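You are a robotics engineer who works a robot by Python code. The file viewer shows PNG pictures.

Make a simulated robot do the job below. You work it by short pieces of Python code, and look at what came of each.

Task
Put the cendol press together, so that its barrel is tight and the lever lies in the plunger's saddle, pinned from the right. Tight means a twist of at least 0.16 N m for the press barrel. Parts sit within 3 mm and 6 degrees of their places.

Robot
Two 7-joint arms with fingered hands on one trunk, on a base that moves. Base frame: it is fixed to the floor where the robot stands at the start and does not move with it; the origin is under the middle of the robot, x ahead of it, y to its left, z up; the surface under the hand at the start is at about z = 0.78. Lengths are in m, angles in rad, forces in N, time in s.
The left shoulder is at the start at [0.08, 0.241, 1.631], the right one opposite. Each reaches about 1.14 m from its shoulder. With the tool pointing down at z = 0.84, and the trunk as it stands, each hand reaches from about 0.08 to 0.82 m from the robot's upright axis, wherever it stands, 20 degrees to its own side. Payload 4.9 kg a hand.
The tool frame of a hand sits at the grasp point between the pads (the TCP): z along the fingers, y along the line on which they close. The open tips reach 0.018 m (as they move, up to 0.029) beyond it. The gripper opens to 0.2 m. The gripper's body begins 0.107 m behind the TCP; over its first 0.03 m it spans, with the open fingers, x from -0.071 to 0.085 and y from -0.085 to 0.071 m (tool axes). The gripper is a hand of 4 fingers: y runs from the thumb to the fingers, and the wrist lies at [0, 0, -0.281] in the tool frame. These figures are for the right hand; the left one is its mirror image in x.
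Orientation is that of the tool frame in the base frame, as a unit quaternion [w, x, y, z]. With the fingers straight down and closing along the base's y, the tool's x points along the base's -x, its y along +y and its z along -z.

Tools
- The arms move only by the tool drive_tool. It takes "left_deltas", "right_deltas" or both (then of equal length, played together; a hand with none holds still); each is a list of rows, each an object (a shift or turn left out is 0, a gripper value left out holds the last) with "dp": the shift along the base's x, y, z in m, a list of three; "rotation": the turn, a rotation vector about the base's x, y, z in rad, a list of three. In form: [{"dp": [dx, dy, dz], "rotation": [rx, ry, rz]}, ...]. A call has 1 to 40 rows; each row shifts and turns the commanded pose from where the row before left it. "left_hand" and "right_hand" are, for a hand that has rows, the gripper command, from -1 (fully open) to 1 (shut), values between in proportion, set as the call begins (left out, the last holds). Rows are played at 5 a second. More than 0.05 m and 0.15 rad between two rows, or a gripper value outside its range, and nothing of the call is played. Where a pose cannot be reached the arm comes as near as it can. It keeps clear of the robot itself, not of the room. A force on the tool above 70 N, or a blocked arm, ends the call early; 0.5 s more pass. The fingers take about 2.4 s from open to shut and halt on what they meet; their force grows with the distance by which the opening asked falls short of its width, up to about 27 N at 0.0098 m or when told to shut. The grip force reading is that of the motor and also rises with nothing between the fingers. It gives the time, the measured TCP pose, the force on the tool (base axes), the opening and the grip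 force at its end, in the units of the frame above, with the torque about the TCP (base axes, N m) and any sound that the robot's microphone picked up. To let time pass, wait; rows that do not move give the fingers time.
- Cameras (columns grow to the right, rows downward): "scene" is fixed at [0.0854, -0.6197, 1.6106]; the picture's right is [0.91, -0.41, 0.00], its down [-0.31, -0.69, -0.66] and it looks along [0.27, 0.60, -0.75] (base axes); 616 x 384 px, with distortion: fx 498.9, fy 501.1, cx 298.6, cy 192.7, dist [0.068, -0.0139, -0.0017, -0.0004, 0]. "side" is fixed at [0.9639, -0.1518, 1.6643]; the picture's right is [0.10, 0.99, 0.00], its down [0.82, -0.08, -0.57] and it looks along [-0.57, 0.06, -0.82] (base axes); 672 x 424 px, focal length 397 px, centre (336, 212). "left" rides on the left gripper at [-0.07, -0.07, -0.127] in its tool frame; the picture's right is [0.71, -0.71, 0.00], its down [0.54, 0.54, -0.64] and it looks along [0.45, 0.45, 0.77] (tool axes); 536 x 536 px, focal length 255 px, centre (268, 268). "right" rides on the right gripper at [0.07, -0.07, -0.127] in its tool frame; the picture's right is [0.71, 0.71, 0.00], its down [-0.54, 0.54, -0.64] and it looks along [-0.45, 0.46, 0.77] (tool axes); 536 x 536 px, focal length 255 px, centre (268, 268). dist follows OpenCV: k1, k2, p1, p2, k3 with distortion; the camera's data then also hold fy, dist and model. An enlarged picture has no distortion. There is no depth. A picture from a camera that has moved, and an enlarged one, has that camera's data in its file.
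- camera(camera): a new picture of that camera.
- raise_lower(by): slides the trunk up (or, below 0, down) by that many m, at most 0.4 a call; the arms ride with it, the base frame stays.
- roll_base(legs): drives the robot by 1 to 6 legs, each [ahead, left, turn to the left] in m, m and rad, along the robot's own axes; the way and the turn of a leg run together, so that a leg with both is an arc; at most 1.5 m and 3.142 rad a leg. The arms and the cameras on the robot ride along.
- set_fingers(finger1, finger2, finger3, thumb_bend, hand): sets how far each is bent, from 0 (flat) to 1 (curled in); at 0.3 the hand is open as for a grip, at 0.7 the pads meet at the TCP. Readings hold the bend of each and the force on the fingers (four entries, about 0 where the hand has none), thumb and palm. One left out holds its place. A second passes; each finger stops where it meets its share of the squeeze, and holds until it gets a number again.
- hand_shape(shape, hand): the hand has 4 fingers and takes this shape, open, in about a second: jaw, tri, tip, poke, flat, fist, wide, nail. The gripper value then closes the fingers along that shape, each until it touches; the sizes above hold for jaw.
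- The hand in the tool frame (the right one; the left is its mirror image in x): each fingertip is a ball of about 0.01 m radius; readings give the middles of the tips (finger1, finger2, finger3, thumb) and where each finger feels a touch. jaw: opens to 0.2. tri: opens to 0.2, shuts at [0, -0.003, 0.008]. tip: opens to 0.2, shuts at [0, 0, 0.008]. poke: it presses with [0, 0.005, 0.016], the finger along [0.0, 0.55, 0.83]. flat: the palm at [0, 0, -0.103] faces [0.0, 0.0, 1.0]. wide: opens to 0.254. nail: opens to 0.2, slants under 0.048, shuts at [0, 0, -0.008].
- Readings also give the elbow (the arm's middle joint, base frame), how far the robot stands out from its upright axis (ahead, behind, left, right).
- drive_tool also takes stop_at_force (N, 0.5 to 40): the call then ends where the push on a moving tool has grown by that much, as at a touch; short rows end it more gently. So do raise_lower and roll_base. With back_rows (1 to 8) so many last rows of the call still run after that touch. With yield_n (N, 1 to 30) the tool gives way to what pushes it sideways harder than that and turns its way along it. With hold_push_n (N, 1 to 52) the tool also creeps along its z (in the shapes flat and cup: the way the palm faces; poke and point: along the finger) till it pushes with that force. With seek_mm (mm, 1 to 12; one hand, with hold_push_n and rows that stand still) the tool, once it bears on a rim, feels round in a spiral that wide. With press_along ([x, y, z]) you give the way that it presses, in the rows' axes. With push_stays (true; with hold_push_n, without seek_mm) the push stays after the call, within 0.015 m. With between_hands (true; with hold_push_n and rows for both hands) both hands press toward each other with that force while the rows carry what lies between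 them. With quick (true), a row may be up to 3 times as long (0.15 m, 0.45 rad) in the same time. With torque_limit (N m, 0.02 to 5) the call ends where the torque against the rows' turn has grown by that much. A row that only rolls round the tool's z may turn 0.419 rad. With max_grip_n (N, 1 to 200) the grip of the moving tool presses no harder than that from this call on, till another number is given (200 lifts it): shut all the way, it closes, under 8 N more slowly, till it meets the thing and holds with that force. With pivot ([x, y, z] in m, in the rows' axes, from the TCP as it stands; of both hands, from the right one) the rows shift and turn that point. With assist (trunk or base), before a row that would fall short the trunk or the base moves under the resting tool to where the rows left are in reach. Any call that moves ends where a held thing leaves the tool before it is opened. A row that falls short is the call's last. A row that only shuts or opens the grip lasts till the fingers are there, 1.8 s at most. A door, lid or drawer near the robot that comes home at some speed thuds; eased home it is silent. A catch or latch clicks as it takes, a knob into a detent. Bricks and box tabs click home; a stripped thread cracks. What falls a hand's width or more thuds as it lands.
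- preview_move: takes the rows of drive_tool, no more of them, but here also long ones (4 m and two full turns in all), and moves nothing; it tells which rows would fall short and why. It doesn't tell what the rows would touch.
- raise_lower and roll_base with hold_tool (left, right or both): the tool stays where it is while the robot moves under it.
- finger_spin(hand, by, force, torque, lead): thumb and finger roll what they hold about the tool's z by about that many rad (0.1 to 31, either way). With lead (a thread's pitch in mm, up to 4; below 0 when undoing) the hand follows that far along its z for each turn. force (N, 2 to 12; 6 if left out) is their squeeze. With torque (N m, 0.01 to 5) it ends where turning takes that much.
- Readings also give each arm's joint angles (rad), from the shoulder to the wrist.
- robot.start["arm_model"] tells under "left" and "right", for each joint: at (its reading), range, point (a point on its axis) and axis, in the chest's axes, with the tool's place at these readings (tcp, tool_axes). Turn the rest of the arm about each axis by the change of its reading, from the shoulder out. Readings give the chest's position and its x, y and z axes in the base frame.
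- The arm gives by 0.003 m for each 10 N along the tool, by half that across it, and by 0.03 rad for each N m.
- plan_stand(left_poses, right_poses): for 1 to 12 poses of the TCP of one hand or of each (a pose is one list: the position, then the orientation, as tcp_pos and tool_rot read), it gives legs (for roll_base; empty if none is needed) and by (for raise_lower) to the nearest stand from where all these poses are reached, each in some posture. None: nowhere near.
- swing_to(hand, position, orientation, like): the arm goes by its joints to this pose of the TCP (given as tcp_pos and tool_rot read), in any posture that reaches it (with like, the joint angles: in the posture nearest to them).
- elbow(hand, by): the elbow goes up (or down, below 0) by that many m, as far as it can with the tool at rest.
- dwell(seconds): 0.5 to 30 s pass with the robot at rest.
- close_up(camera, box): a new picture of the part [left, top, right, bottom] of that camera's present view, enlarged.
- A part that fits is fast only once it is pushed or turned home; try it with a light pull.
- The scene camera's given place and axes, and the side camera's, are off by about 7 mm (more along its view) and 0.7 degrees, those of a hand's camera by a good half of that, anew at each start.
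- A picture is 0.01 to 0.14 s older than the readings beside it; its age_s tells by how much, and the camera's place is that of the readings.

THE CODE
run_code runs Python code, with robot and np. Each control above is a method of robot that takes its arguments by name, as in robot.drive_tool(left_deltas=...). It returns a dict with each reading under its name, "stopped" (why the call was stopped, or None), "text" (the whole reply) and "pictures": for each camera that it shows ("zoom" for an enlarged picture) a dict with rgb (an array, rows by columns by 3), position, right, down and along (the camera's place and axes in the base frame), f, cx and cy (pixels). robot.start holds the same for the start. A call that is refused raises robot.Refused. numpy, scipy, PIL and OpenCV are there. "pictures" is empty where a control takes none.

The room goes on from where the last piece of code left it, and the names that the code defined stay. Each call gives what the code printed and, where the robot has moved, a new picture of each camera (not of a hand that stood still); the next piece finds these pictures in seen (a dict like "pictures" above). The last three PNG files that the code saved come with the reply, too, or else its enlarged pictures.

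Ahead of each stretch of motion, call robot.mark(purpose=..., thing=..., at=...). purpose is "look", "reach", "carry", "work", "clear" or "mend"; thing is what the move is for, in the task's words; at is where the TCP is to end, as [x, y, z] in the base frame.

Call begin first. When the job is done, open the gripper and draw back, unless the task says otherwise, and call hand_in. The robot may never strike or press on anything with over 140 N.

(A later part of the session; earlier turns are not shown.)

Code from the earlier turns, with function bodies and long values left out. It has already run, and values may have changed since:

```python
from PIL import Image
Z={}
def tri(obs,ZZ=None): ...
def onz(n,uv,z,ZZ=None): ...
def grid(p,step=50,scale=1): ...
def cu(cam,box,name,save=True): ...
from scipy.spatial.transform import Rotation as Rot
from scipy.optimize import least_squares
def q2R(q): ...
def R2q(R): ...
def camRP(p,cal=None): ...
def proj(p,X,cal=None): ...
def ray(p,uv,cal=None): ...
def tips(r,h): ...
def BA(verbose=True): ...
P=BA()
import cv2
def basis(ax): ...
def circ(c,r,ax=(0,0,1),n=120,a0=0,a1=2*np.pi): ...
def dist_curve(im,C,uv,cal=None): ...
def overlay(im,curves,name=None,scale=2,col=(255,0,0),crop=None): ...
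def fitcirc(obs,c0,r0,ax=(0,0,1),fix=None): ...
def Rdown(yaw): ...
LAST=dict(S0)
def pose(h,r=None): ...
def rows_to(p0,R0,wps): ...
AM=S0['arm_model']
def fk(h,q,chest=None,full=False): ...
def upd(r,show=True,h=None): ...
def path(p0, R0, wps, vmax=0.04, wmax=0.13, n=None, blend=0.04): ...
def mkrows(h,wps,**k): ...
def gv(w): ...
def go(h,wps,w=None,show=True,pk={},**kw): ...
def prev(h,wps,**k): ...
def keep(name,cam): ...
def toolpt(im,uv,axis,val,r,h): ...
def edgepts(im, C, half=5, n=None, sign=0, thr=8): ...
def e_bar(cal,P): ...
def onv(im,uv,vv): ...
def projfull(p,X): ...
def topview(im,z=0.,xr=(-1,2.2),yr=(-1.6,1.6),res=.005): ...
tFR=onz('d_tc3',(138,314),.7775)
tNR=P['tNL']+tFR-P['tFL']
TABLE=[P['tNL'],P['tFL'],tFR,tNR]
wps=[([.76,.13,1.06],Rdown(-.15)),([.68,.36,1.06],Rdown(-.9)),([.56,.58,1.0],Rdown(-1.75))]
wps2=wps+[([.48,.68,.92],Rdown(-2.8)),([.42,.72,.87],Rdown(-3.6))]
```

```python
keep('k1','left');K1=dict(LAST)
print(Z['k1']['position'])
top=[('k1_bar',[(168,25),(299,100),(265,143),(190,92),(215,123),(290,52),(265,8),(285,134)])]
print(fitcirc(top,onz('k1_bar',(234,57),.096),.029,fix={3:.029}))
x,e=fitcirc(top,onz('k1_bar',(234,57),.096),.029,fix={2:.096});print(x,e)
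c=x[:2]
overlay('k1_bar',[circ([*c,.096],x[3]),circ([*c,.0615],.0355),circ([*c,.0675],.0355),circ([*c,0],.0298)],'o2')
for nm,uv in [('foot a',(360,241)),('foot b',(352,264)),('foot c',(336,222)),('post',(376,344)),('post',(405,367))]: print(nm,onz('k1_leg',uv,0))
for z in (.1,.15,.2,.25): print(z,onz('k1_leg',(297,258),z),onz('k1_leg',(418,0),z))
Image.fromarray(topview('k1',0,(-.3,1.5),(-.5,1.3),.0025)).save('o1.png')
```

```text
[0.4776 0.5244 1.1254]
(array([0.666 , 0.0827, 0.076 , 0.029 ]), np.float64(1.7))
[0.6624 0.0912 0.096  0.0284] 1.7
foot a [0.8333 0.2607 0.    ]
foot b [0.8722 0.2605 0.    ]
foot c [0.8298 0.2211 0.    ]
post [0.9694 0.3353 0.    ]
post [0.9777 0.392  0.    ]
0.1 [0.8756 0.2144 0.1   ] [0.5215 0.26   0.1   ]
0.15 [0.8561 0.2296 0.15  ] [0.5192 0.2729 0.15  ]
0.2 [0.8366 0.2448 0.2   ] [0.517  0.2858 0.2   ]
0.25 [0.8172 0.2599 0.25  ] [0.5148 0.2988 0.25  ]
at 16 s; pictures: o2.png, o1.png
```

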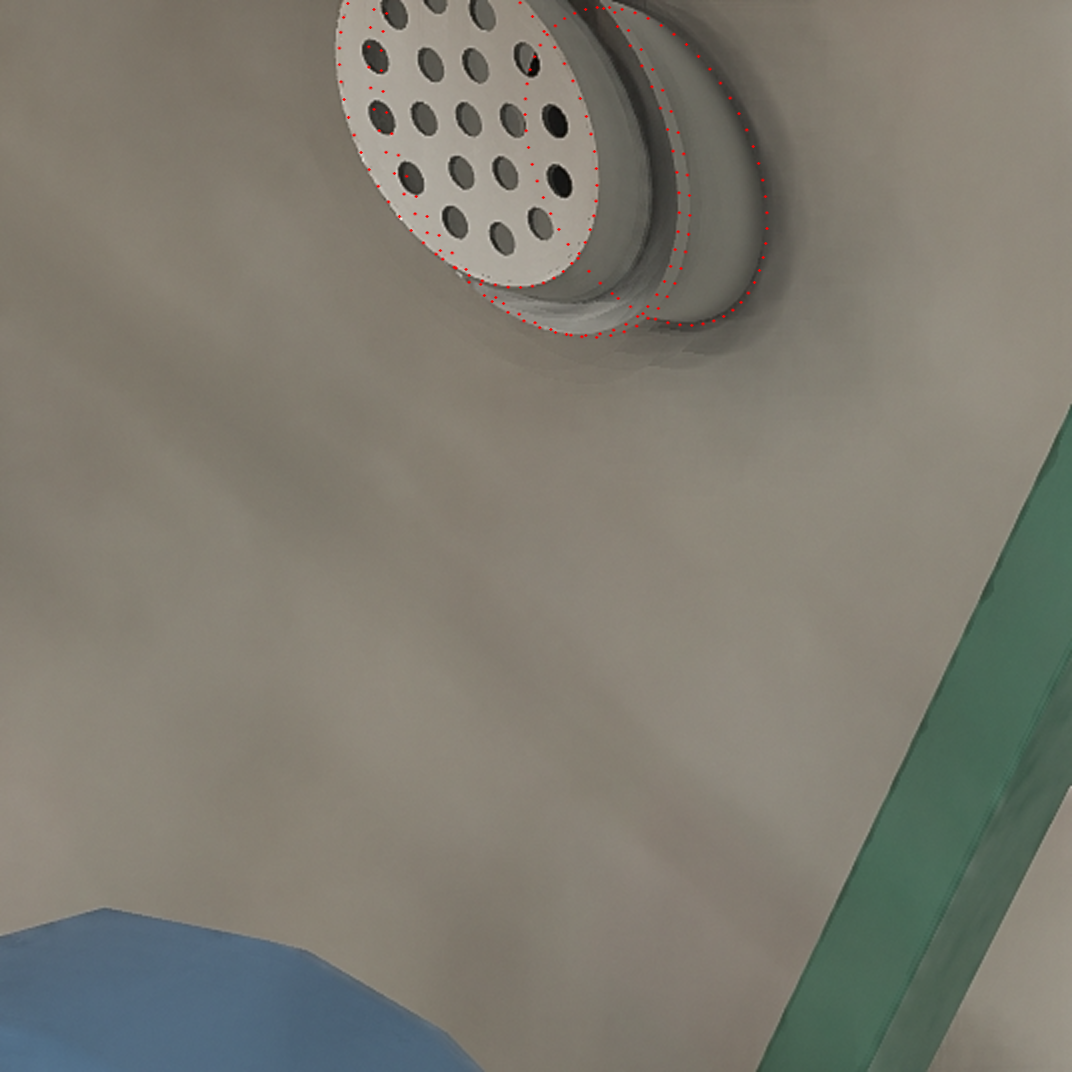

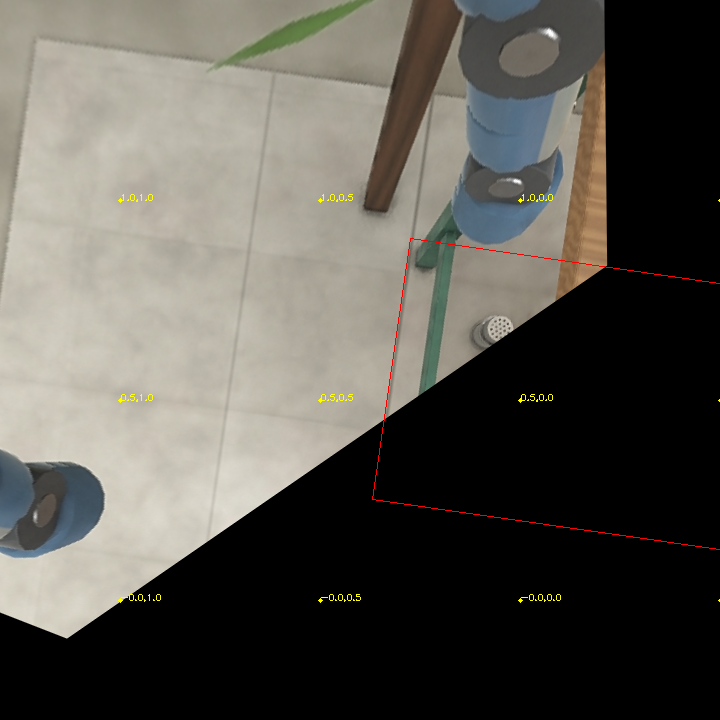

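```python
BF=np.array([.6624,.0912,0])
ex=P['tFL']-P['tNL'];ex[2]=0;ex/=np.linalg.norm(ex);ey=np.array([-ex[1],ex[0],0]);TY=np.arctan2(ex[1],ex[0]);print(np.degrees(TY))
def tf(X): return np.array([(X-BF)@ex,(X-BF)@ey,X[2]])
def ft(a,b,z): return BF+a*ex+b*ey+np.array([0,0,z])
def oney(im,uv,b):
    o,d=ray(im,uv);return tf(o+d*((ft(0,b,0)-o)@ey)/(d@ey))
print('corners',[tf(c) for c in TABLE])
print('foot',[tf(onz('k1_leg',uv,0)) for uv in [(360,241),(352,264),(336,222)]])
for uv in [(360,241),(352,264),(277,302),(280,277),(33,345),(45,325)]: print('leg',uv,oney('k1_leg',uv,.196))
for uv in [(297,260),(308,258),(425,0),(438,0)]: print('rail',uv,oney('k1_leg',uv,.19))
print('edge',oney('k1_leg',(88,0),.216),oney('k1_leg',(120,0),.216))
print('post',tf(np.array([.9694,.3353,0])),tf(np.array([.9777,.392,0])))
# far right leg in side camera
cu('side',[0,300,260,424],'d_legs')
cu('scene',[0,150,300,384],'s_base')
```

```text
-8.224090529221037
corners [array([-0.4454,  0.216 ,  0.7767]), array([0.2135, 0.216 , 0.7768]), array([ 0.2147, -0.7784,  0.7775]), array([-0.4443, -0.7784,  0.7774])]
foot [array([0.1449, 0.1922, 0.    ]), array([0.1834, 0.1976, 0.    ]), array([0.1471, 0.1525, 0.    ])]
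leg (360, 241) [0.1378 0.196  0.0205]
leg (352, 264) [ 0.1867  0.196  -0.0085]
leg (277, 302) [0.1848 0.196  0.2716]
leg (280, 277) [0.1383 0.196  0.3058]
leg (33, 345) [0.0959 0.196  0.7109]
leg (45, 325) [0.0816 0.196  0.7047]
rail (297, 260) [0.1312 0.19   0.2499]
rail (308, 258) [0.1363 0.19   0.21  ]
rail (425, 0) [-0.1808  0.19    0.2518]
rail (438, 0) [-0.1871  0.19    0.21  ]
edge [-0.1263  0.216   0.7742] [-0.1292  0.216   0.7551]
post [0.2689 0.2855 0.    ] [0.269  0.3428 0.    ]
at 16 s; pictures: d_legs.png, s_base.png
```

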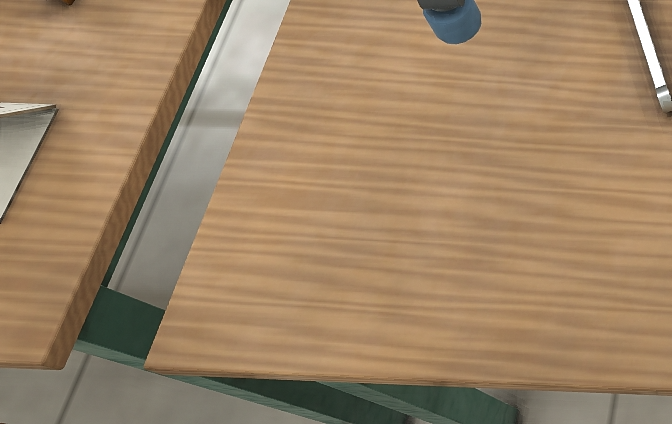

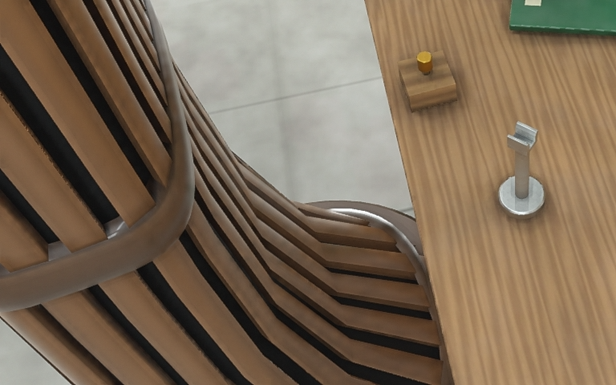

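```python
def Rz(a): return Rot.from_euler('z',a).as_matrix()
def Rtool(h,z,camdir):
    z=np.array(z,float);z/=np.linalg.norm(z);c=np.array(camdir,float);c-=z*(c@z);c/=np.linalg.norm(c)
    ct=np.array([-1,-1,0] if h=='left' else [1,-1,0])/2**.5
    return np.stack([c,np.cross(z,c),z],1)@np.stack([ct,np.cross([0,0,1.],ct),[0,0,1.]],1).T
def fkb(h,q,base,cz):
    p,R,pts=fk(h,q,chest=[.0075,0,cz],full=True);A=Rz(base[2]);b=np.array([base[0],base[1],0])
    return A@p+b,A@R,pts@A.T+b
def ik(h,p,R,q0,base=(0,0,0),cz=1.642,q3=None,wq=1e-3):
    lo,hi=np.array(AM[h]['range']).T;q0=np.clip(np.array(q0,float),lo+1e-4,hi-1e-4)
    def f(q):
        a,b,_=fkb(h,q,base,cz)
        return np.concatenate([a-p,.3*Rot.from_matrix(b@R.T).as_rotvec(),wq*(q-q0),[0 if q3 is None else .02*(q[2]-q3)]])
    s=least_squares(f,q0,bounds=(lo,hi));return s.x,float(np.linalg.norm(s.fun[:6]))
def boxd(X,lo,hi): return np.linalg.norm(np.maximum(np.maximum(np.array(lo)-X,X-np.array(hi)),0))
OBS={'top':((-.446,-.78,.69),(.214,.216,.78)),'rail':((-.42,.14,.17),(.18,.197,.26)),'legF':((.08,.14,0),(.19,.2,.76)),'legN':((-.42,.14,0),(-.31,.2,.76)),'post':((.268,.285,0),(.33,.345,2))}
def spheres(h,p,R,pts,held=False):
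    S=[]
    for a,b,r in [(pts[1],pts[3],.075),(pts[3],pts[5],.07)]:
        S+=[('arm',a+(b-a)*t,r) for t in np.linspace(0,1,10)]
    S+=[('wrist',p+R@np.array([0,0,z]),r) for z,r in [(-.23,.055),(-.19,.06),(-.14,.088)]]
    S+=[('fing',p+R@np.array([rr*np.cos(a),rr*np.sin(a),z]),.016) for a in np.arange(4)*np.pi/2 for rr,z in [(.087,-.054),(.065,.008),(.07,-.1)]]
    S+=[('cam',p+R@np.array([.075 if h=='right' else -.075,-.075,-.135]),.028)]
    if held: S+=[('bar',p+R@np.array([0,0,.035]),.04)]
    return S
def clear(h,p,R,pts,held=False):
    return min((round(float(boxd(tf(c),*OBS[k])-r),3),k,n) for n,c,r in spheres(h,p,R,pts,held) for k in OBS)
def Rent(tilt): # right tool leaning toward the table, camera on the inner side
    t=np.radians(tilt);return Rtool('right',-ey*np.sin(t)+np.array([0,0,-np.cos(t)]),-ey*np.cos(t)+np.array([0,0,np.sin(t)]))
st=ft(-.27,.70,0);STAND=(st[0],st[1],TY-np.radians(25));print(STAND)
ENTRY=[(ft(.04,.44,.40),Rent(15)),(ft(-.03,.28,.40),Rent(40)),(ft(-.05,.12,.40),Rent(52)),(ft(-.05,-.01,.33),Rent(42)),(ft(-.02,-.02,.23),Rent(17)),(ft(0,0,.15),Rent(0)),(ft(0,0,.056),Rent(0))]
q=[0,0,0,1.5,0,-1.6,0]
for p,R in ENTRY:
    q,e=ik('right',p,R,q,STAND,.985,q3=0);a,b,pts=fkb('right',q,STAND,.985)
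    print(tf(p),np.round(q,2),round(e,4),'elbow',tf(pts[3]),'rel',Rz(-STAND[2])@(pts[3]-st),clear('right',a,b,pts,True))
print('entry rel',Rz(-STAND[2])@(ENTRY[0][0]-st))
```

```text
(np.float64(0.4953081900997783), np.float64(0.8226234936507495), np.float64(-0.5798697707155724))
[0.04 0.44 0.4 ] [-0.48 -0.21 -0.12  2.2  -0.31 -2.01 -2.33] 0.0026 elbow [-0.3513  0.452   0.5392] rel [ 0.0311 -0.2591  0.5392] (0.149, 'legF', 'cam')
[-0.03  0.28  0.4 ] [-0.48 -0.42  0.    2.22 -0.72 -1.78 -2.48] 0.0 elbow [-0.4408  0.4434  0.5595] rel [-0.0463 -0.3047  0.5595] (0.059, 'legF', 'fing')
[-0.05  0.12  0.4 ] [-0.03 -0.42  0.    2.12 -0.84 -1.34 -2.72] 0.0 elbow [-0.4302  0.5068  0.5599] rel [-0.0635 -0.2428  0.5599] (0.045, 'legF', 'wrist')
[-0.05 -0.01  0.33] [ 0.01 -0.21  0.31  1.87 -0.51 -1.18 -3.  ] 0.0027 elbow [-0.3529  0.4623  0.5396] rel [ 0.0253 -0.2505  0.5396] (0.052, 'legF', 'wrist')
[-0.02 -0.02  0.23] [-1.86 -1.15  0.82  1.52  0.7  -0.95 -1.98] 0.0009 elbow [-0.3264  0.0522  0.7775] rel [ 0.2226 -0.6109  0.7775] (-0.075, 'top', 'arm')
[0.   0.   0.15] [-1.87 -0.91  1.07  1.14  1.05 -0.92 -2.57] 0.0048 elbow [-0.3089  0.1061  0.6958] rel [ 0.2158 -0.5547  0.6958] (-0.075, 'top', 'arm')
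[0.    0.    0.056] [-1.87 -0.63  1.38  0.88  0.8  -0.88 -2.82] 0.0278 elbow [-0.2929  0.1881  0.6199] rel [ 0.1955 -0.4736  0.6199] (-0.058, 'legN', 'arm')
entry rel [ 0.3908 -0.1046  0.4   ]
at 16 s; pictures: none, as the robot has not moved
```

```python
def Rent(tilt):
    t=np.radians(tilt);return Rtool('right',-ey*np.sin(t)+np.array([0,0,-np.cos(t)]),-ey*np.cos(t)+np.array([0,0,np.sin(t)]))@Rz(np.radians(60))
st=ft(-.29,.70,0);STAND=(st[0],st[1],TY-np.radians(25));print(STAND)
ENTRY=[(ft(.04,.42,.41),Rent(20)),(ft(-.04,.27,.41),Rent(42)),(ft(-.06,.12,.41),Rent(52)),(ft(-.06,-.02,.34),Rent(44)),(ft(-.03,-.04,.23),Rent(19)),(ft(0,0,.15),Rent(0)),(ft(0,0,.056),Rent(0))]
q=[0,0,0,1.5,0,-1.6,-1]
for p,R in [ENTRY[0]]+path(*ENTRY[0],ENTRY[1:],vmax=.04):
    q,e=ik('right',p,R,q,STAND,.985,q3=0);a,b,pts=fkb('right',q,STAND,.985)
    print(tf(p),np.round(q,2),round(e,4),'elbow',tf(pts[3]),clear('right',a,b,pts,True))
A=Rz(-STAND[2]);pr=A@(ENTRY[0][0]-st);Rr=A@ENTRY[0][1];pr[2]+=1.642-.985
qr,e=ik('right',pr,Rr,[0,0,0,1.5,0,-1.6,-1],q3=0);print('tuck right',pr,qr,e)
pl=np.array([.50,.30,1.2]);Rl=Rtool('left',[.7,-.7,-.1],[.7,.7,0])
ql,e=ik('left',pl,Rl,LAST['left_joint angles'],q3=0);print('tuck left',ql,e)
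```

```text
(np.float64(0.4755138666239004), np.float64(0.8254843952800104), np.float64(-0.5798697707155724))
[0.04 0.42 0.41] [-0.39 -0.17 -0.21  2.16 -0.42 -2.01 -1.34] 0.0043 elbow [-0.3522  0.4598  0.5374] (0.146, 'post', 'fing')
[0.0355 0.4115 0.41  ] [-0.43 -0.18 -0.16  2.17 -0.44 -2.01 -1.34] 0.0031 elbow [-0.3561  0.4562  0.5377] (0.145, 'legF', 'fing')
[0.0219 0.386  0.41  ] [-0.6  -0.21 -0.    2.19 -0.48 -2.01 -1.35] 0.0 elbow [-0.3684  0.4413  0.5389] (0.13, 'legF', 'fing')
[0.0038 0.3521 0.41  ] [-0.57 -0.26  0.    2.2  -0.56 -1.96 -1.39] 0.0 elbow [-0.3924  0.4395  0.5424] (0.115, 'legF', 'bar')
[-0.0143  0.3181  0.41  ] [-0.53 -0.32  0.    2.21 -0.64 -1.89 -1.42] 0.0 elbow [-0.4167  0.4398  0.5472] (0.089, 'legF', 'fing')
[-0.0309  0.2837  0.41  ] [-0.48 -0.37  0.    2.21 -0.72 -1.81 -1.45] 0.0 elbow [-0.4387  0.4438  0.5527] (0.065, 'legF', 'fing')
[-0.042   0.2475  0.41  ] [-0.4  -0.4   0.    2.21 -0.77 -1.72 -1.5 ] 0.0 elbow [-0.4526  0.454   0.5568] (0.05, 'legF', 'fing')
[-0.048   0.2096  0.41  ] [-0.3  -0.41  0.    2.19 -0.79 -1.62 -1.56] 0.0 elbow [-0.4562  0.4688  0.5584] (0.039, 'legF', 'fing')
[-0.0531  0.1715  0.41  ] [-0.19 -0.41  0.    2.17 -0.81 -1.51 -1.62] 0.0 elbow [-0.4534  0.4841  0.5584] (0.033, 'legF', 'fing')
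[-0.0575  0.1339  0.4075] [-0.07 -0.4   0.    2.14 -0.82 -1.41 -1.68] 0.0 elbow [-0.4442  0.4977  0.5569] (0.037, 'legF', 'fing')
[-0.0597  0.0978  0.3978] [ 0.05 -0.37  0.    2.1  -0.78 -1.31 -1.75] 0.0 elbow [-0.4265  0.5066  0.5532] (0.042, 'legF', 'fing')
[-0.06    0.0632  0.3816] [ 0.16 -0.32  0.    2.04 -0.72 -1.24 -1.84] 0.0 elbow [-0.4026  0.5074  0.5479] (0.052, 'legF', 'wrist')
[-0.06    0.0288  0.3644] [ 0.26 -0.27  0.    1.97 -0.65 -1.19 -1.92] 0.0 elbow [-0.3775  0.4999  0.5429] (0.052, 'legF', 'wrist')
[-0.059  -0.0022  0.3455] [ 0.34 -0.21  0.    1.9  -0.57 -1.16 -2.  ] 0.0 elbow [-0.3536  0.4854  0.5389] (0.058, 'legF', 'wrist')
[-0.0544 -0.0213  0.3206] [ 0.4  -0.14  0.    1.81 -0.48 -1.17 -2.07] 0.0 elbow [-0.3318  0.4655  0.5365] (0.063, 'rail', 'fing')
[-0.0464 -0.0291  0.2901] [ 0.44 -0.07  0.    1.72 -0.38 -1.21 -2.13] 0.0 elbow [-0.311   0.4418  0.5361] (0.058, 'legF', 'arm')
[-0.0378 -0.0345  0.2586] [ 0.48  0.01  0.    1.6  -0.28 -1.26 -2.18] 0.0 elbow [-0.2903  0.4144  0.5382] (0.059, 'legF', 'arm')
[-0.0283 -0.0334  0.2275] [ 0.5   0.08  0.    1.47 -0.19 -1.3  -2.22] 0.0 elbow [-0.2717  0.3872  0.5427] (0.061, 'rail', 'fing')
[-0.0176 -0.0235  0.197 ] [ 0.51  0.15  0.    1.34 -0.12 -1.33 -2.24] 0.0 elbow [-0.2549  0.3624  0.549 ] (0.055, 'rail', 'fing')
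[-0.0072 -0.0096  0.1662] [ 0.52  0.22  0.    1.18 -0.05 -1.33 -2.25] 0.0 elbow [-0.2386  0.3386  0.5571] (0.046, 'rail', 'fing')
[-0.0013 -0.0017  0.132 ] [ 0.52  0.28  0.    1.01 -0.01 -1.28 -2.26] 0.0 elbow [-0.2236  0.3169  0.5664] (0.041, 'rail', 'fing')
[0.     0.     0.0945] [ 0.52  0.34  0.    0.82 -0.   -1.16 -2.26] 0.0 elbow [-0.2089  0.296   0.5772] (0.041, 'top', 'arm')
[0.     0.     0.0656] [ 0.52  0.41  0.    0.63 -0.   -1.04 -2.26] 0.0 elbow [-0.1932  0.2737  0.5909] (0.02, 'top', 'arm')
[0.    0.    0.056] [ 0.52  0.44  0.    0.55 -0.   -0.99 -2.26] 0.0 elbow [-0.1856  0.2629  0.5984] (0.008, 'top', 'arm')
tuck right [ 0.4174 -0.1143  1.067 ] [-0.3857 -0.169  -0.2067  2.1649 -0.4229 -2.0071 -1.3366] 0.004337121269167213
tuck left [-1.2005 -1.1519  0.7565  2.0041 -0.0507  0.4799 -1.6325] 0.0009521584885431931
at 16 s; pictures: none, as the robot has not moved
```

```python
def evalstand(a_,b_,hd,ENT,verbose=False):
    st=ft(a_,b_,0);S=(st[0],st[1],TY+np.radians(hd));q=[0,0,0,1.8,0,-1.6,-1.3];out=[];col=[]
    for p,R in ENT:
        q,e=ik('right',p,R,q,S,.985,q3=0);a,b,pts=fkb('right',q,S,.985)
        out.append((clear('right',a,b,pts,True),round(e,3)));col.append(min(np.linalg.norm((pts[3]+(pts[5]-pts[3])*t-st)[:2]) for t in np.linspace(0,1,8)))
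        if verbose: print(tf(p),np.round(q,2),round(e,4),'elbow',tf(pts[3]),out[-1][0],round(col[-1],3))
    return min(o[0] for o in out),out[-1][0],max(o[1] for o in out),round(min(col),3),round(q[3],2)
ENTRY=[(ft(.04,.40,.40),Rent(25)),(ft(-.06,.25,.41),Rent(45)),(ft(-.08,.12,.41),Rent(52)),(ft(-.07,-.02,.34),Rent(44)),(ft(-.03,-.04,.23),Rent(19)),(ft(0,0,.15),Rent(0)),(ft(0,0,.056),Rent(0))]
for a_,b_,hd in [(-.2,.68,-25),(-.15,.68,-30),(-.25,.64,-20),(-.28,.62,-10),(-.1,.7,-40),(-.2,.64,-30),(-.3,.6,-15),(-.05,.68,-50)]:
    print(a_,b_,hd,evalstand(a_,b_,hd,ENTRY))
for seed in ([.8,0,0,1.6,-1.5,-1.6,0],[.8,0,0,1.6,1.5,1.6,0],[.8,0,0,1.6,1.5,-1.6,0]):
    print(ik('left',pl,Rl,seed,q3=0))
```

```text
-0.2 0.68 -25 ((0.04, 'rail', 'fing'), (0.052, 'rail', 'wrist'), 0.0, np.float64(0.176), np.float64(0.9))
-0.15 0.68 -30 ((0.04, 'rail', 'fing'), (0.052, 'rail', 'wrist'), 0.0, np.float64(0.171), np.float64(0.94))
-0.25 0.64 -20 ((0.036, 'top', 'arm'), (0.036, 'top', 'arm'), 0.003, np.float64(0.179), np.float64(0.98))
-0.28 0.62 -10 ((0.015, 'legN', 'arm'), (0.033, 'top', 'arm'), 0.003, np.float64(0.149), np.float64(1.05))
-0.1 0.7 -40 ((0.04, 'rail', 'fing'), (0.052, 'rail', 'wrist'), 0.0, np.float64(0.193), np.float64(0.83))
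-0.2 0.64 -30 ((0.039, 'top', 'arm'), (0.039, 'top', 'arm'), 0.003, np.float64(0.187), np.float64(0.98))
-0.3 0.6 -15 ((0.008, 'legN', 'arm'), (0.011, 'top', 'arm'), 0.006, np.float64(0.182), np.float64(1.03))
-0.05 0.68 -50 ((0.04, 'rail', 'fing'), (0.052, 'rail', 'wrist'), 0.0, np.float64(0.178), np.float64(0.85))
(array([ 0.8562, -0.2641, -0.0015,  2.0038,  1.4825, -1.6558,  2.5178]), 1.2061491828053963e-05)
(array([-1.1314, -1.0921,  0.7895,  2.0049,  2.8623, -0.4946,  1.7082]), 0.0007742141314501982)
(array([ 0.8543, -0.2641,  0.    ,  2.0038,  1.4829, -1.6553,  2.5178]), 1.2491710531844325e-05)
at 16 s; pictures: none, as the robot has not moved
```

```python
ENTRY=[(ft(.10,.42,.36),Rent(10)),(ft(.02,.34,.38),Rent(25)),(ft(-.05,.2,.39),Rent(36)),(ft(-.06,.07,.38),Rent(42)),(ft(-.06,-.03,.32),Rent(38)),(ft(-.03,-.04,.23),Rent(19)),(ft(0,0,.15),Rent(0)),(ft(0,0,.056),Rent(0))]
for S_ in [(-.2,.69,-30),(-.15,.70,-38),(-.22,.68,-35)]:
    print(S_,evalstand(*S_,ENTRY,True))
```

```text
[0.1  0.42 0.36] [-0.6  -0.21 -0.    2.12 -0.19 -1.91 -1.3 ] 0.0 elbow [-0.3021  0.4391  0.5391] (0.088, 'post', 'fing') 0.243
[0.02 0.34 0.38] [-0.58 -0.4   0.    2.26 -0.45 -1.85 -1.38] 0.0 elbow [-0.3869  0.4346  0.5577] (0.095, 'legF', 'fing') 0.245
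[-0.05  0.2   0.39] [-0.16 -0.55  0.    2.31 -0.58 -1.51 -1.71] 0.0 elbow [-0.4355  0.5143  0.5827] (0.032, 'legF', 'fing') 0.25
[-0.06  0.07  0.38] [ 0.25 -0.43  0.    2.17 -0.53 -1.23 -2.03] 0.0 elbow [-0.3564  0.5468  0.5615] (0.04, 'top', 'arm') 0.212
[-0.06 -0.03  0.32] [ 0.48 -0.23  0.    1.9  -0.37 -1.12 -2.25] 0.0 elbow [-0.2813  0.4937  0.54  ] (0.07, 'legF', 'arm') 0.212
[-0.03 -0.04  0.23] [ 0.54 -0.01  0.    1.58 -0.17 -1.28 -2.34] 0.0 elbow [-0.2316  0.4115  0.5374] (0.067, 'rail', 'fing') 0.28
[0.   0.   0.15] [ 0.53  0.16  0.    1.22 -0.   -1.38 -2.37] 0.0 elbow [-0.1948  0.3464  0.5499] (0.04, 'rail', 'fing') 0.344
[0.    0.    0.056] [ 0.53  0.28  0.    0.8  -0.   -1.08 -2.37] 0.0 elbow [-0.1693  0.301   0.5665] (0.045, 'top', 'arm') 0.39
(-0.2, 0.69, -30) ((0.032, 'legF', 'fing'), (0.045, 'top', 'arm'), 0.0, np.float64(0.212), np.float64(0.8))
[0.1  0.42 0.36] [-0.68 -0.25 -0.    2.15 -0.19 -1.9  -1.35] 0.0 elbow [-0.3037  0.4609  0.5416] (0.088, 'post', 'fing') 0.237
[0.02 0.34 0.38] [-0.65 -0.45  0.    2.29 -0.45 -1.81 -1.44] 0.0 elbow [-0.3887  0.464   0.5638] (0.095, 'legF', 'fing') 0.239
[-0.05  0.2   0.39] [-0.18 -0.57  0.    2.31 -0.55 -1.44 -1.81] 0.0 elbow [-0.4162  0.5575  0.5862] (0.032, 'legF', 'fing') 0.25
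[-0.06  0.07  0.38] [ 0.2  -0.42  0.    2.16 -0.49 -1.18 -2.12] 0.0 elbow [-0.328   0.5732  0.5604] (0.04, 'top', 'arm') 0.219
[-0.06 -0.03  0.32] [ 0.41 -0.21  0.    1.88 -0.34 -1.1  -2.32] 0.0 elbow [-0.2578  0.5075  0.5389] (0.07, 'legF', 'arm') 0.221
[-0.03 -0.04  0.23] [ 0.45  0.01  0.    1.56 -0.15 -1.27 -2.4 ] 0.0 elbow [-0.2128  0.4213  0.5383] (0.067, 'rail', 'fing') 0.286
[0.   0.   0.15] [ 0.44  0.18  0.    1.19 -0.   -1.37 -2.41] 0.0 elbow [-0.1785  0.3541  0.5526] (0.04, 'rail', 'fing') 0.347
[0.    0.    0.056] [ 0.44  0.31  0.    0.76 -0.   -1.07 -2.41] 0.0 elbow [-0.1539  0.3052  0.5718] (0.052, 'rail', 'wrist') 0.395
(-0.15, 0.7, -38) ((0.032, 'legF', 'fing'), (0.052, 'rail', 'wrist'), 0.0, np.float64(0.219), np.float64(0.76))
[0.1  0.42 0.36] [-0.69 -0.12 -0.    2.03 -0.19 -1.92 -1.29] 0.0 elbow [-0.3013  0.4373  0.5361] (0.088, 'post', 'fing') 0.236
[0.02 0.34 0.38] [-0.68 -0.3   0.    2.19 -0.46 -1.88 -1.39] 0.0 elbow [-0.3844  0.4318  0.5459] (0.095, 'legF', 'fing') 0.237
[-0.05  0.2   0.39] [-0.32 -0.46  0.    2.25 -0.6  -1.59 -1.68] 0.0 elbow [-0.444   0.484   0.5655] (0.032, 'legF', 'fing') 0.253
[-0.06  0.07  0.38] [ 0.05 -0.36  0.    2.12 -0.58 -1.3  -1.95] 0.0 elbow [-0.3858  0.5121  0.5525] (0.04, 'top', 'arm') 0.236
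[-0.06 -0.03  0.32] [ 0.3  -0.18  0.    1.86 -0.43 -1.16 -2.15] 0.0 elbow [-0.3153  0.4697  0.5378] (0.07, 'legF', 'arm') 0.231
[-0.03 -0.04  0.23] [ 0.37  0.03  0.    1.54 -0.19 -1.29 -2.26] 0.0 elbow [-0.2604  0.3935  0.5392] (0.067, 'rail', 'fing') 0.289
[0.   0.   0.15] [ 0.37  0.2   0.    1.16 -0.   -1.37 -2.29] 0.0 elbow [-0.2186  0.3298  0.5552] (0.04, 'rail', 'fing') 0.35
[0.    0.    0.056] [ 0.37  0.34  0.    0.71 -0.   -1.05 -2.29] 0.0 elbow [-0.1868  0.2819  0.577 ] (0.028, 'top', 'arm') 0.4
(-0.22, 0.68, -35) ((0.028, 'top', 'arm'), (0.028, 'top', 'arm'), 0.0, np.float64(0.231), np.float64(0.71))
at 16 s; pictures: none, as the robot has not moved
```

```python
st=ft(-.15,.70,0);STAND=(st[0],st[1],TY-np.radians(38));print(STAND)
A=Rz(-STAND[2]);pr=A@(ENTRY[0][0]-st);Rr=A@ENTRY[0][1];pr[2]+=1.642-.985
qr,e=ik('right',pr,Rr,[-.6,-.2,0,2.1,0,-1.9,-1.3],q3=0);print(pr,qr,e)
pl=np.array([.48,.30,1.2]);Rl=Rtool('left',[.7,-.7,-.1],[.7,.7,0])
ql,e=ik('left',pl,Rl,[.8,0,0,1.6,1.5,-1.6,2.5],q3=0);print(ql,e)
for h,qq in(('left',ql),('right',qr)):
    q0=np.array(LAST[h+'_joint angles'])
    print(h,[np.round(fkb(h,q0+(qq-q0)*t,(0,0,0),1.642)[0],2).tolist() for t in np.linspace(0,1,7)])
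fl=lambda a:[float(x) for x in a]
robot.mark(purpose='mend',thing='press barrel',at=fl(pl))
upd(robot.swing_to(hand='left',position=fl(pl),orientation=R2q(Rl),like=fl(ql)),h='left')
robot.mark(purpose='mend',thing='press barrel',at=fl(pr))
upd(robot.swing_to(hand='right',position=fl(pr),orientation=R2q(Rr),like=fl(qr)),h='right')
print(LAST['stands out'])
```

```text
(np.float64(0.6140741309550459), np.float64(0.8054580838751842), np.float64(-0.8067625734748353))
[ 0.3694 -0.0667  1.017 ] [-0.6834 -0.2504 -0.0001  2.1518 -0.1845 -1.8997 -1.3486] 8.602864606630731e-07
[ 0.9003 -0.2935  0.0004  2.0273  1.4896 -1.7004  2.5081] 2.335513741532799e-06
left [[0.56, 0.58, 1.0], [0.55, 0.52, 0.99], [0.55, 0.46, 1.0], [0.54, 0.41, 1.03], [0.53, 0.36, 1.08], [0.51, 0.33, 1.13], [0.48, 0.3, 1.2]]
right [[0.58, -0.34, 1.18], [0.66, -0.12, 1.25], [0.66, 0.04, 1.31], [0.63, 0.13, 1.31], [0.56, 0.15, 1.24], [0.47, 0.09, 1.12], [0.37, -0.07, 1.02]]
t 22.4 stopped: None
  left [0.4795, 0.2987, 1.2001] z [ 0.7028 -0.7036 -0.1048] yaw 129.0 F [0.1, 0.5, -0.9] M [0.04, 0.02, 0.0] w 0.1998 g 0.1
   q [0.887, -0.291, 0.019, 2.026, 1.496, -1.703, 2.51] elbow [0.0216, 0.1704, 1.2035] ff [0.0, 0.0, 0.0, 0.1, 0.1, 0.0]
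   tips [[-0.1083, -0.0006, 0.0081], [0.0001, 0.1096, 0.0075], [0.1097, -0.0006, 0.0078], [0.0005, -0.1103, 0.0082]]
  chest [0.0036, -0.0011, 1.642] []
t 32.7 stopped: None
  right [0.3699, -0.0672, 1.0174] z [ 0.1065 -0.135  -0.9851] yaw 22.6 F [0.5, 0.2, -0.2] M [0.03, -0.01, 0.02] w 0.2001 g 0.2
   q [-0.656, -0.248, -0.024, 2.15, -0.19, -1.899, -1.351] elbow [0.0233, -0.2853, 1.1973] ff [0.1, 0.1, 0.0, 0.0, 0.1, 0.0]
   tips [[0.1091, 0.0, 0.0079], [0.0004, 0.1099, 0.008], [-0.109, 0.0001, 0.0076], [-0.0002, -0.1098, 0.008]]
  chest [0.0021, 0.0005, 1.6423] []
[0.563, 0.3, 0.56, 0.366]
at 33 s; pictures: scene, right, left, side
```

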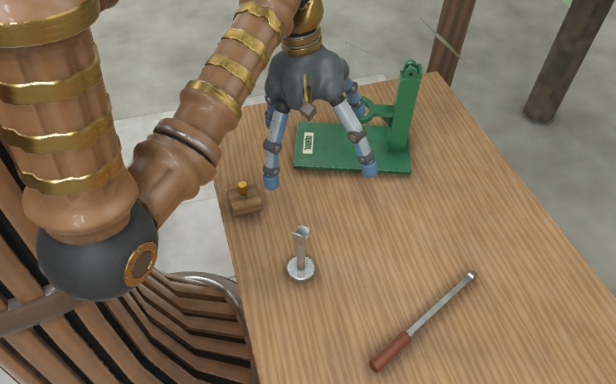

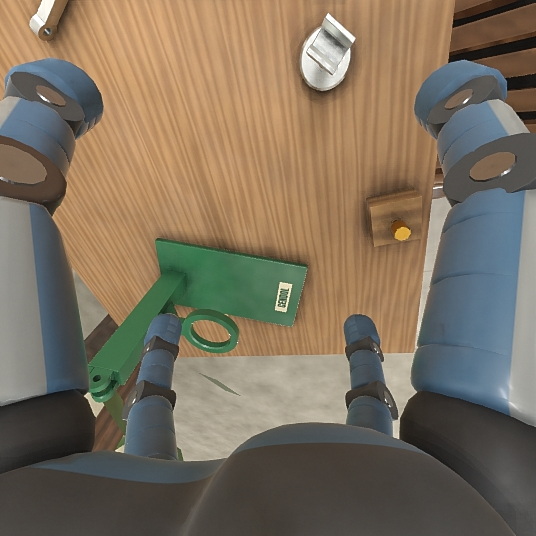

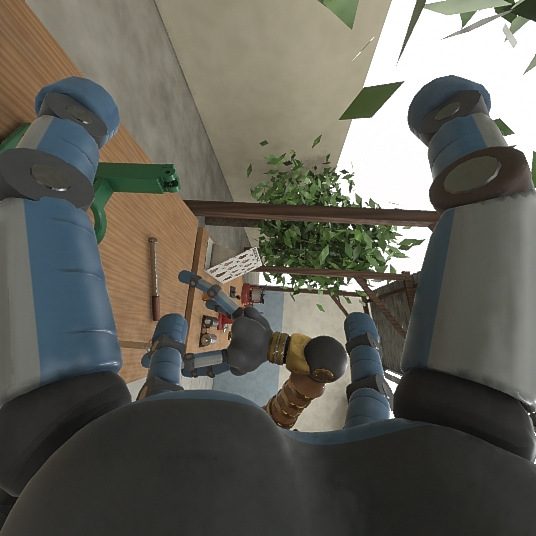

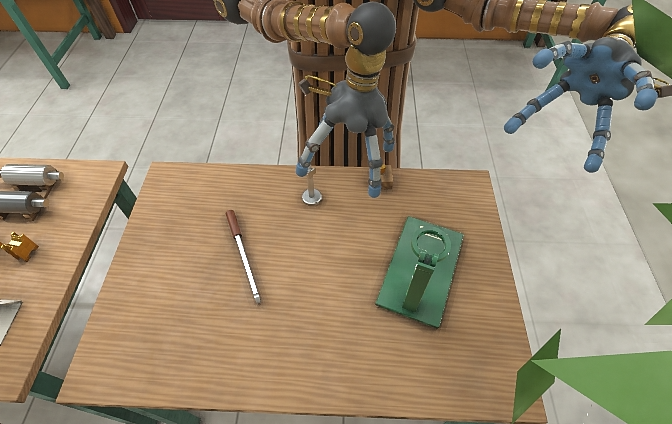

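```python
K2=dict(LAST)
cu('right',[280,5,370,95],'r4_pl')
cu('right',[350,170,440,260],'r4_pin')
cu('right',[145,220,315,390],'r4_fr')
```

```text
at 33 s; pictures: r4_pl.png, r4_pin.png, r4_fr.png
```

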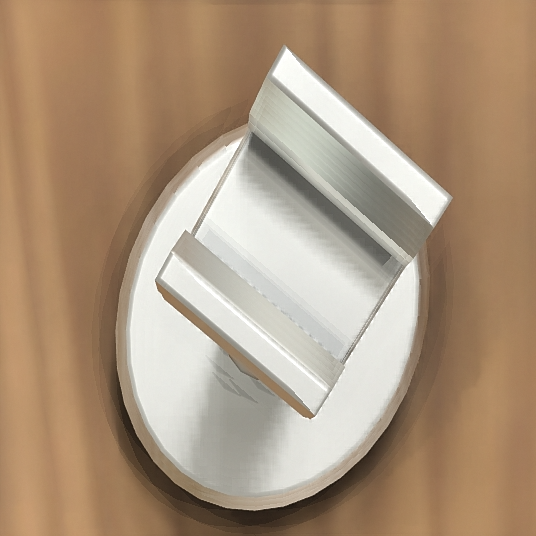

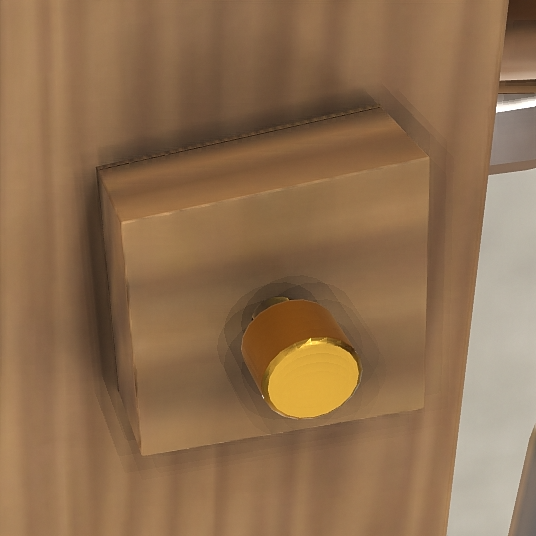

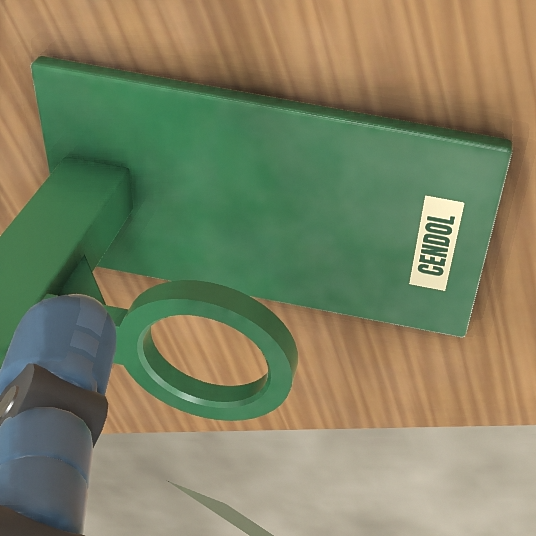

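```python
cu('right',[65,335,155,425],'r4_fork')
cu('right',[5,0,95,90],'r4_eye')
cu('left',[110,135,200,225],'l4_fork')
```

```text
at 33 s; pictures: r4_fork.png, r4_eye.png, l4_fork.png
```

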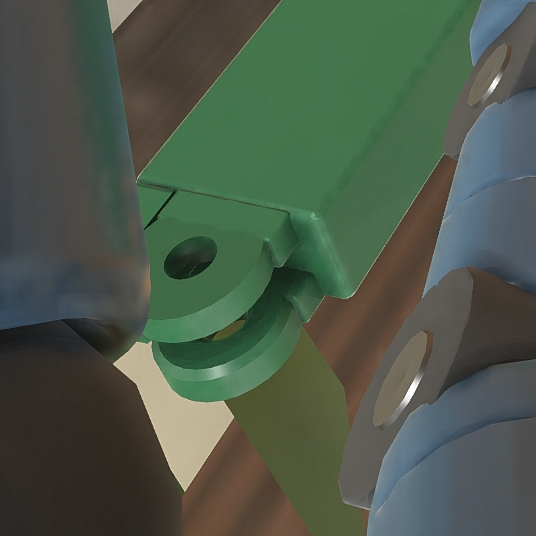

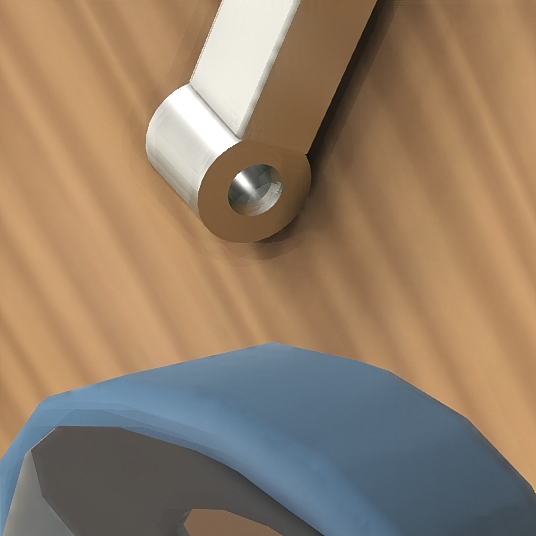

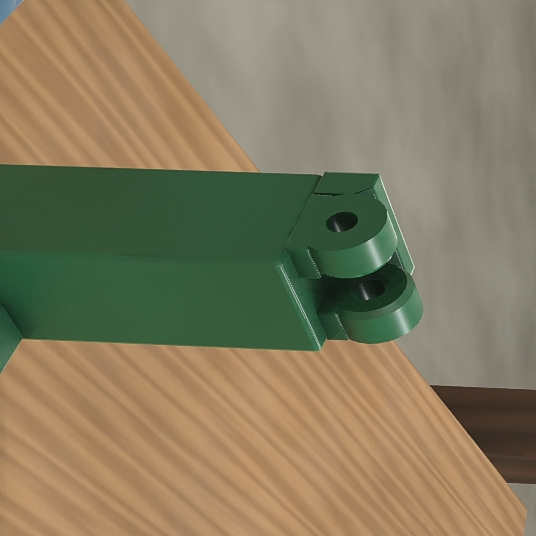

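```python
def arcleg(cur,tgt):
    th=tgt[2]-cur[2];d=Rz(-cur[2])[:2,:2]@(np.array(tgt[:2])-np.array(cur[:2]))
    if abs(th)<1e-6: return [float(d[0]),float(d[1]),0.]
    M=np.array([[np.sin(th),-(1-np.cos(th))],[1-np.cos(th),np.sin(th)]])/th
    a,l=np.linalg.solve(M,d);return [float(a),float(l),float(th)]
cur=LAST['robot x, y, heading'];print(cur)
W1=(-.17,.05,0.);W2=(-.17,.70,0.)
legs=[arcleg(cur,W1),arcleg(W1,W2),arcleg(W2,STAND)];print(legs)
robot.mark(purpose='mend',thing='press barrel',at=[.82,.49,1.02])
upd(robot.roll_base(legs=legs));print(LAST['robot x, y, heading'])
```

```text
[-0.0012, -0.0008, -0.003]
[[-0.1688760733999811, 0.05054676189999399, 0.003], [0.0, 0.6499999999999999, 0.0], [0.6985384640860656, 0.4159559677758265, -0.8067625734748353]]
t 47.1 stopped: stopped in leg 3: the robot was blocked (the scanner: something stands in an arm's way); the commanded pose is now the measured one
  left [1.1217, 0.7081, 1.2004] z [ 0.0252 -0.9945 -0.102 ] yaw 85.6 F [-2.2, 0.8, -0.1] M [-0.01, -0.11, -0.02] w 0.2001 g 0.0
   q [0.885, -0.29, 0.017, 2.026, 1.494, -1.7, 2.505] elbow [0.7019, 0.9273, 1.2022] ff [0.0, 0.0, 0.0, 0.0, 1.3, 0.0]
   tips [[-0.1083, -0.0006, 0.0081], [0.0001, 0.1096, 0.0075], [0.1097, -0.0006, 0.0078], [0.0005, -0.1103, 0.0082]]
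  right [0.787, 0.516, 1.0166] z [-0.0149 -0.1715 -0.9851] yaw -20.8 F [0.3, 0.8, 0.1] M [0.04, 0.0, 0.01] w 0.2001 g 0.1
   q [-0.658, -0.25, -0.024, 2.152, -0.19, -1.899, -1.351] elbow [0.3864, 0.5953, 1.1979] ff [0.0, 0.2, 0.1, 0.0, 0.0, 0.0]
   tips [[0.1091, 0.0, 0.0079], [0.0004, 0.1099, 0.008], [-0.109, 0.0001, 0.0076], [-0.0002, -0.1098, 0.008]]
  chest [0.5678, 0.8184, 1.6422] ['left_touch: [-, -, -, [-0.0081, -0.1119, -0.0059]]', 'stops so far: 1', "stopped in leg 3: the robot was blocked (the scanner: something stands in an arm's way); the commanded pose is now the measured one"]
[0.5673, 0.8143, -0.755]
at 47 s; pictures: scene, right, left, side
```

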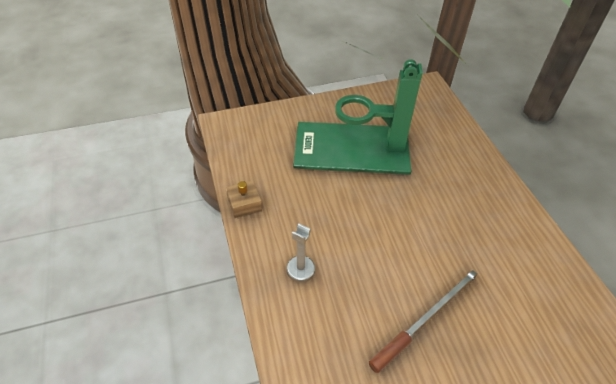

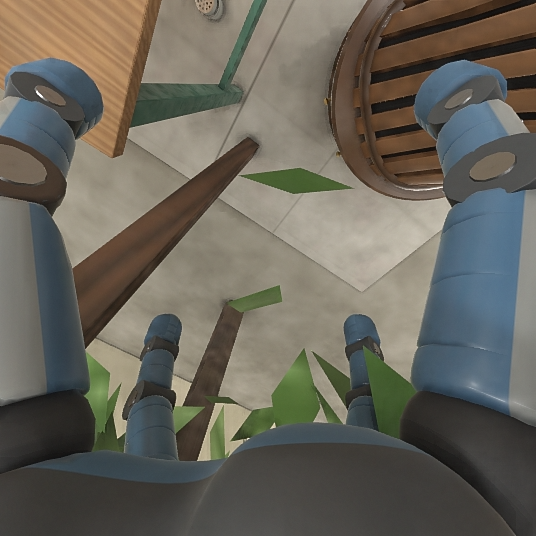

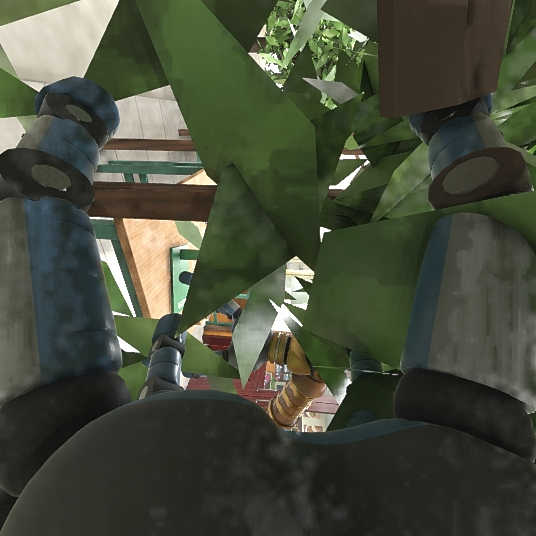

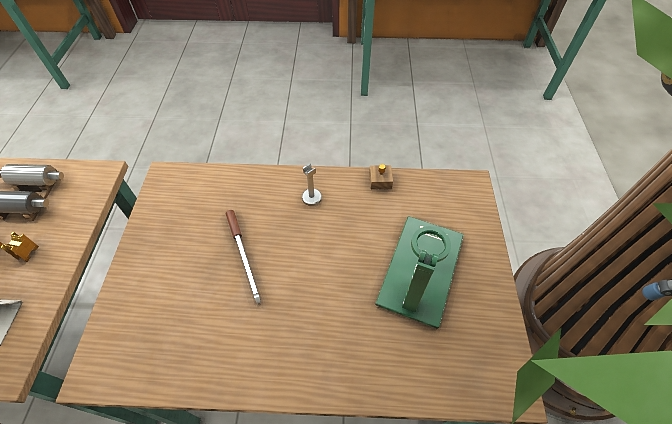

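```python
keep('k3','right');K3=dict(LAST)
cu('right',[100,0,280,180],'k3_leg')
cu('right',[165,0,255,90],'k3_bar')
p,R=pose('left')
robot.mark(purpose='mend',thing='press barrel',at=fl(p+[-.09,.03,-.04]))
go('left',[(p+[-.09,.03,-.04],R)],w=.11,pk=dict(vmax=.025))
```

```text
t 51.2 stopped: None
  left [1.0296, 0.7359, 1.1608] z [ 0.0282 -0.9944 -0.1018] yaw 85.8 F [-0.3, 0.0, 0.4] M [0.02, -0.01, 0.0] w 0.11 g 0.0
   q [0.173, -0.599, 0.468, 2.061, 1.735, -1.361, 2.32] elbow [0.6146, 1.0782, 1.2493] ff [0.0, 0.0, 0.0, 0.0, 0.1, 0.1]
   tips [[-0.0645, -0.0001, 0.0071], [0.0, 0.0636, 0.0074], [0.0648, 0.0001, 0.0076], [0.0003, -0.0654, 0.0078]]
  chest [0.568, 0.8185, 1.6414] ["left joints allow a turn about the tool's z of: [0.349, -0.698]", 'stops so far: 1']
at 51 s; pictures: scene, left, side, k3_leg.png, k3_bar.png
```

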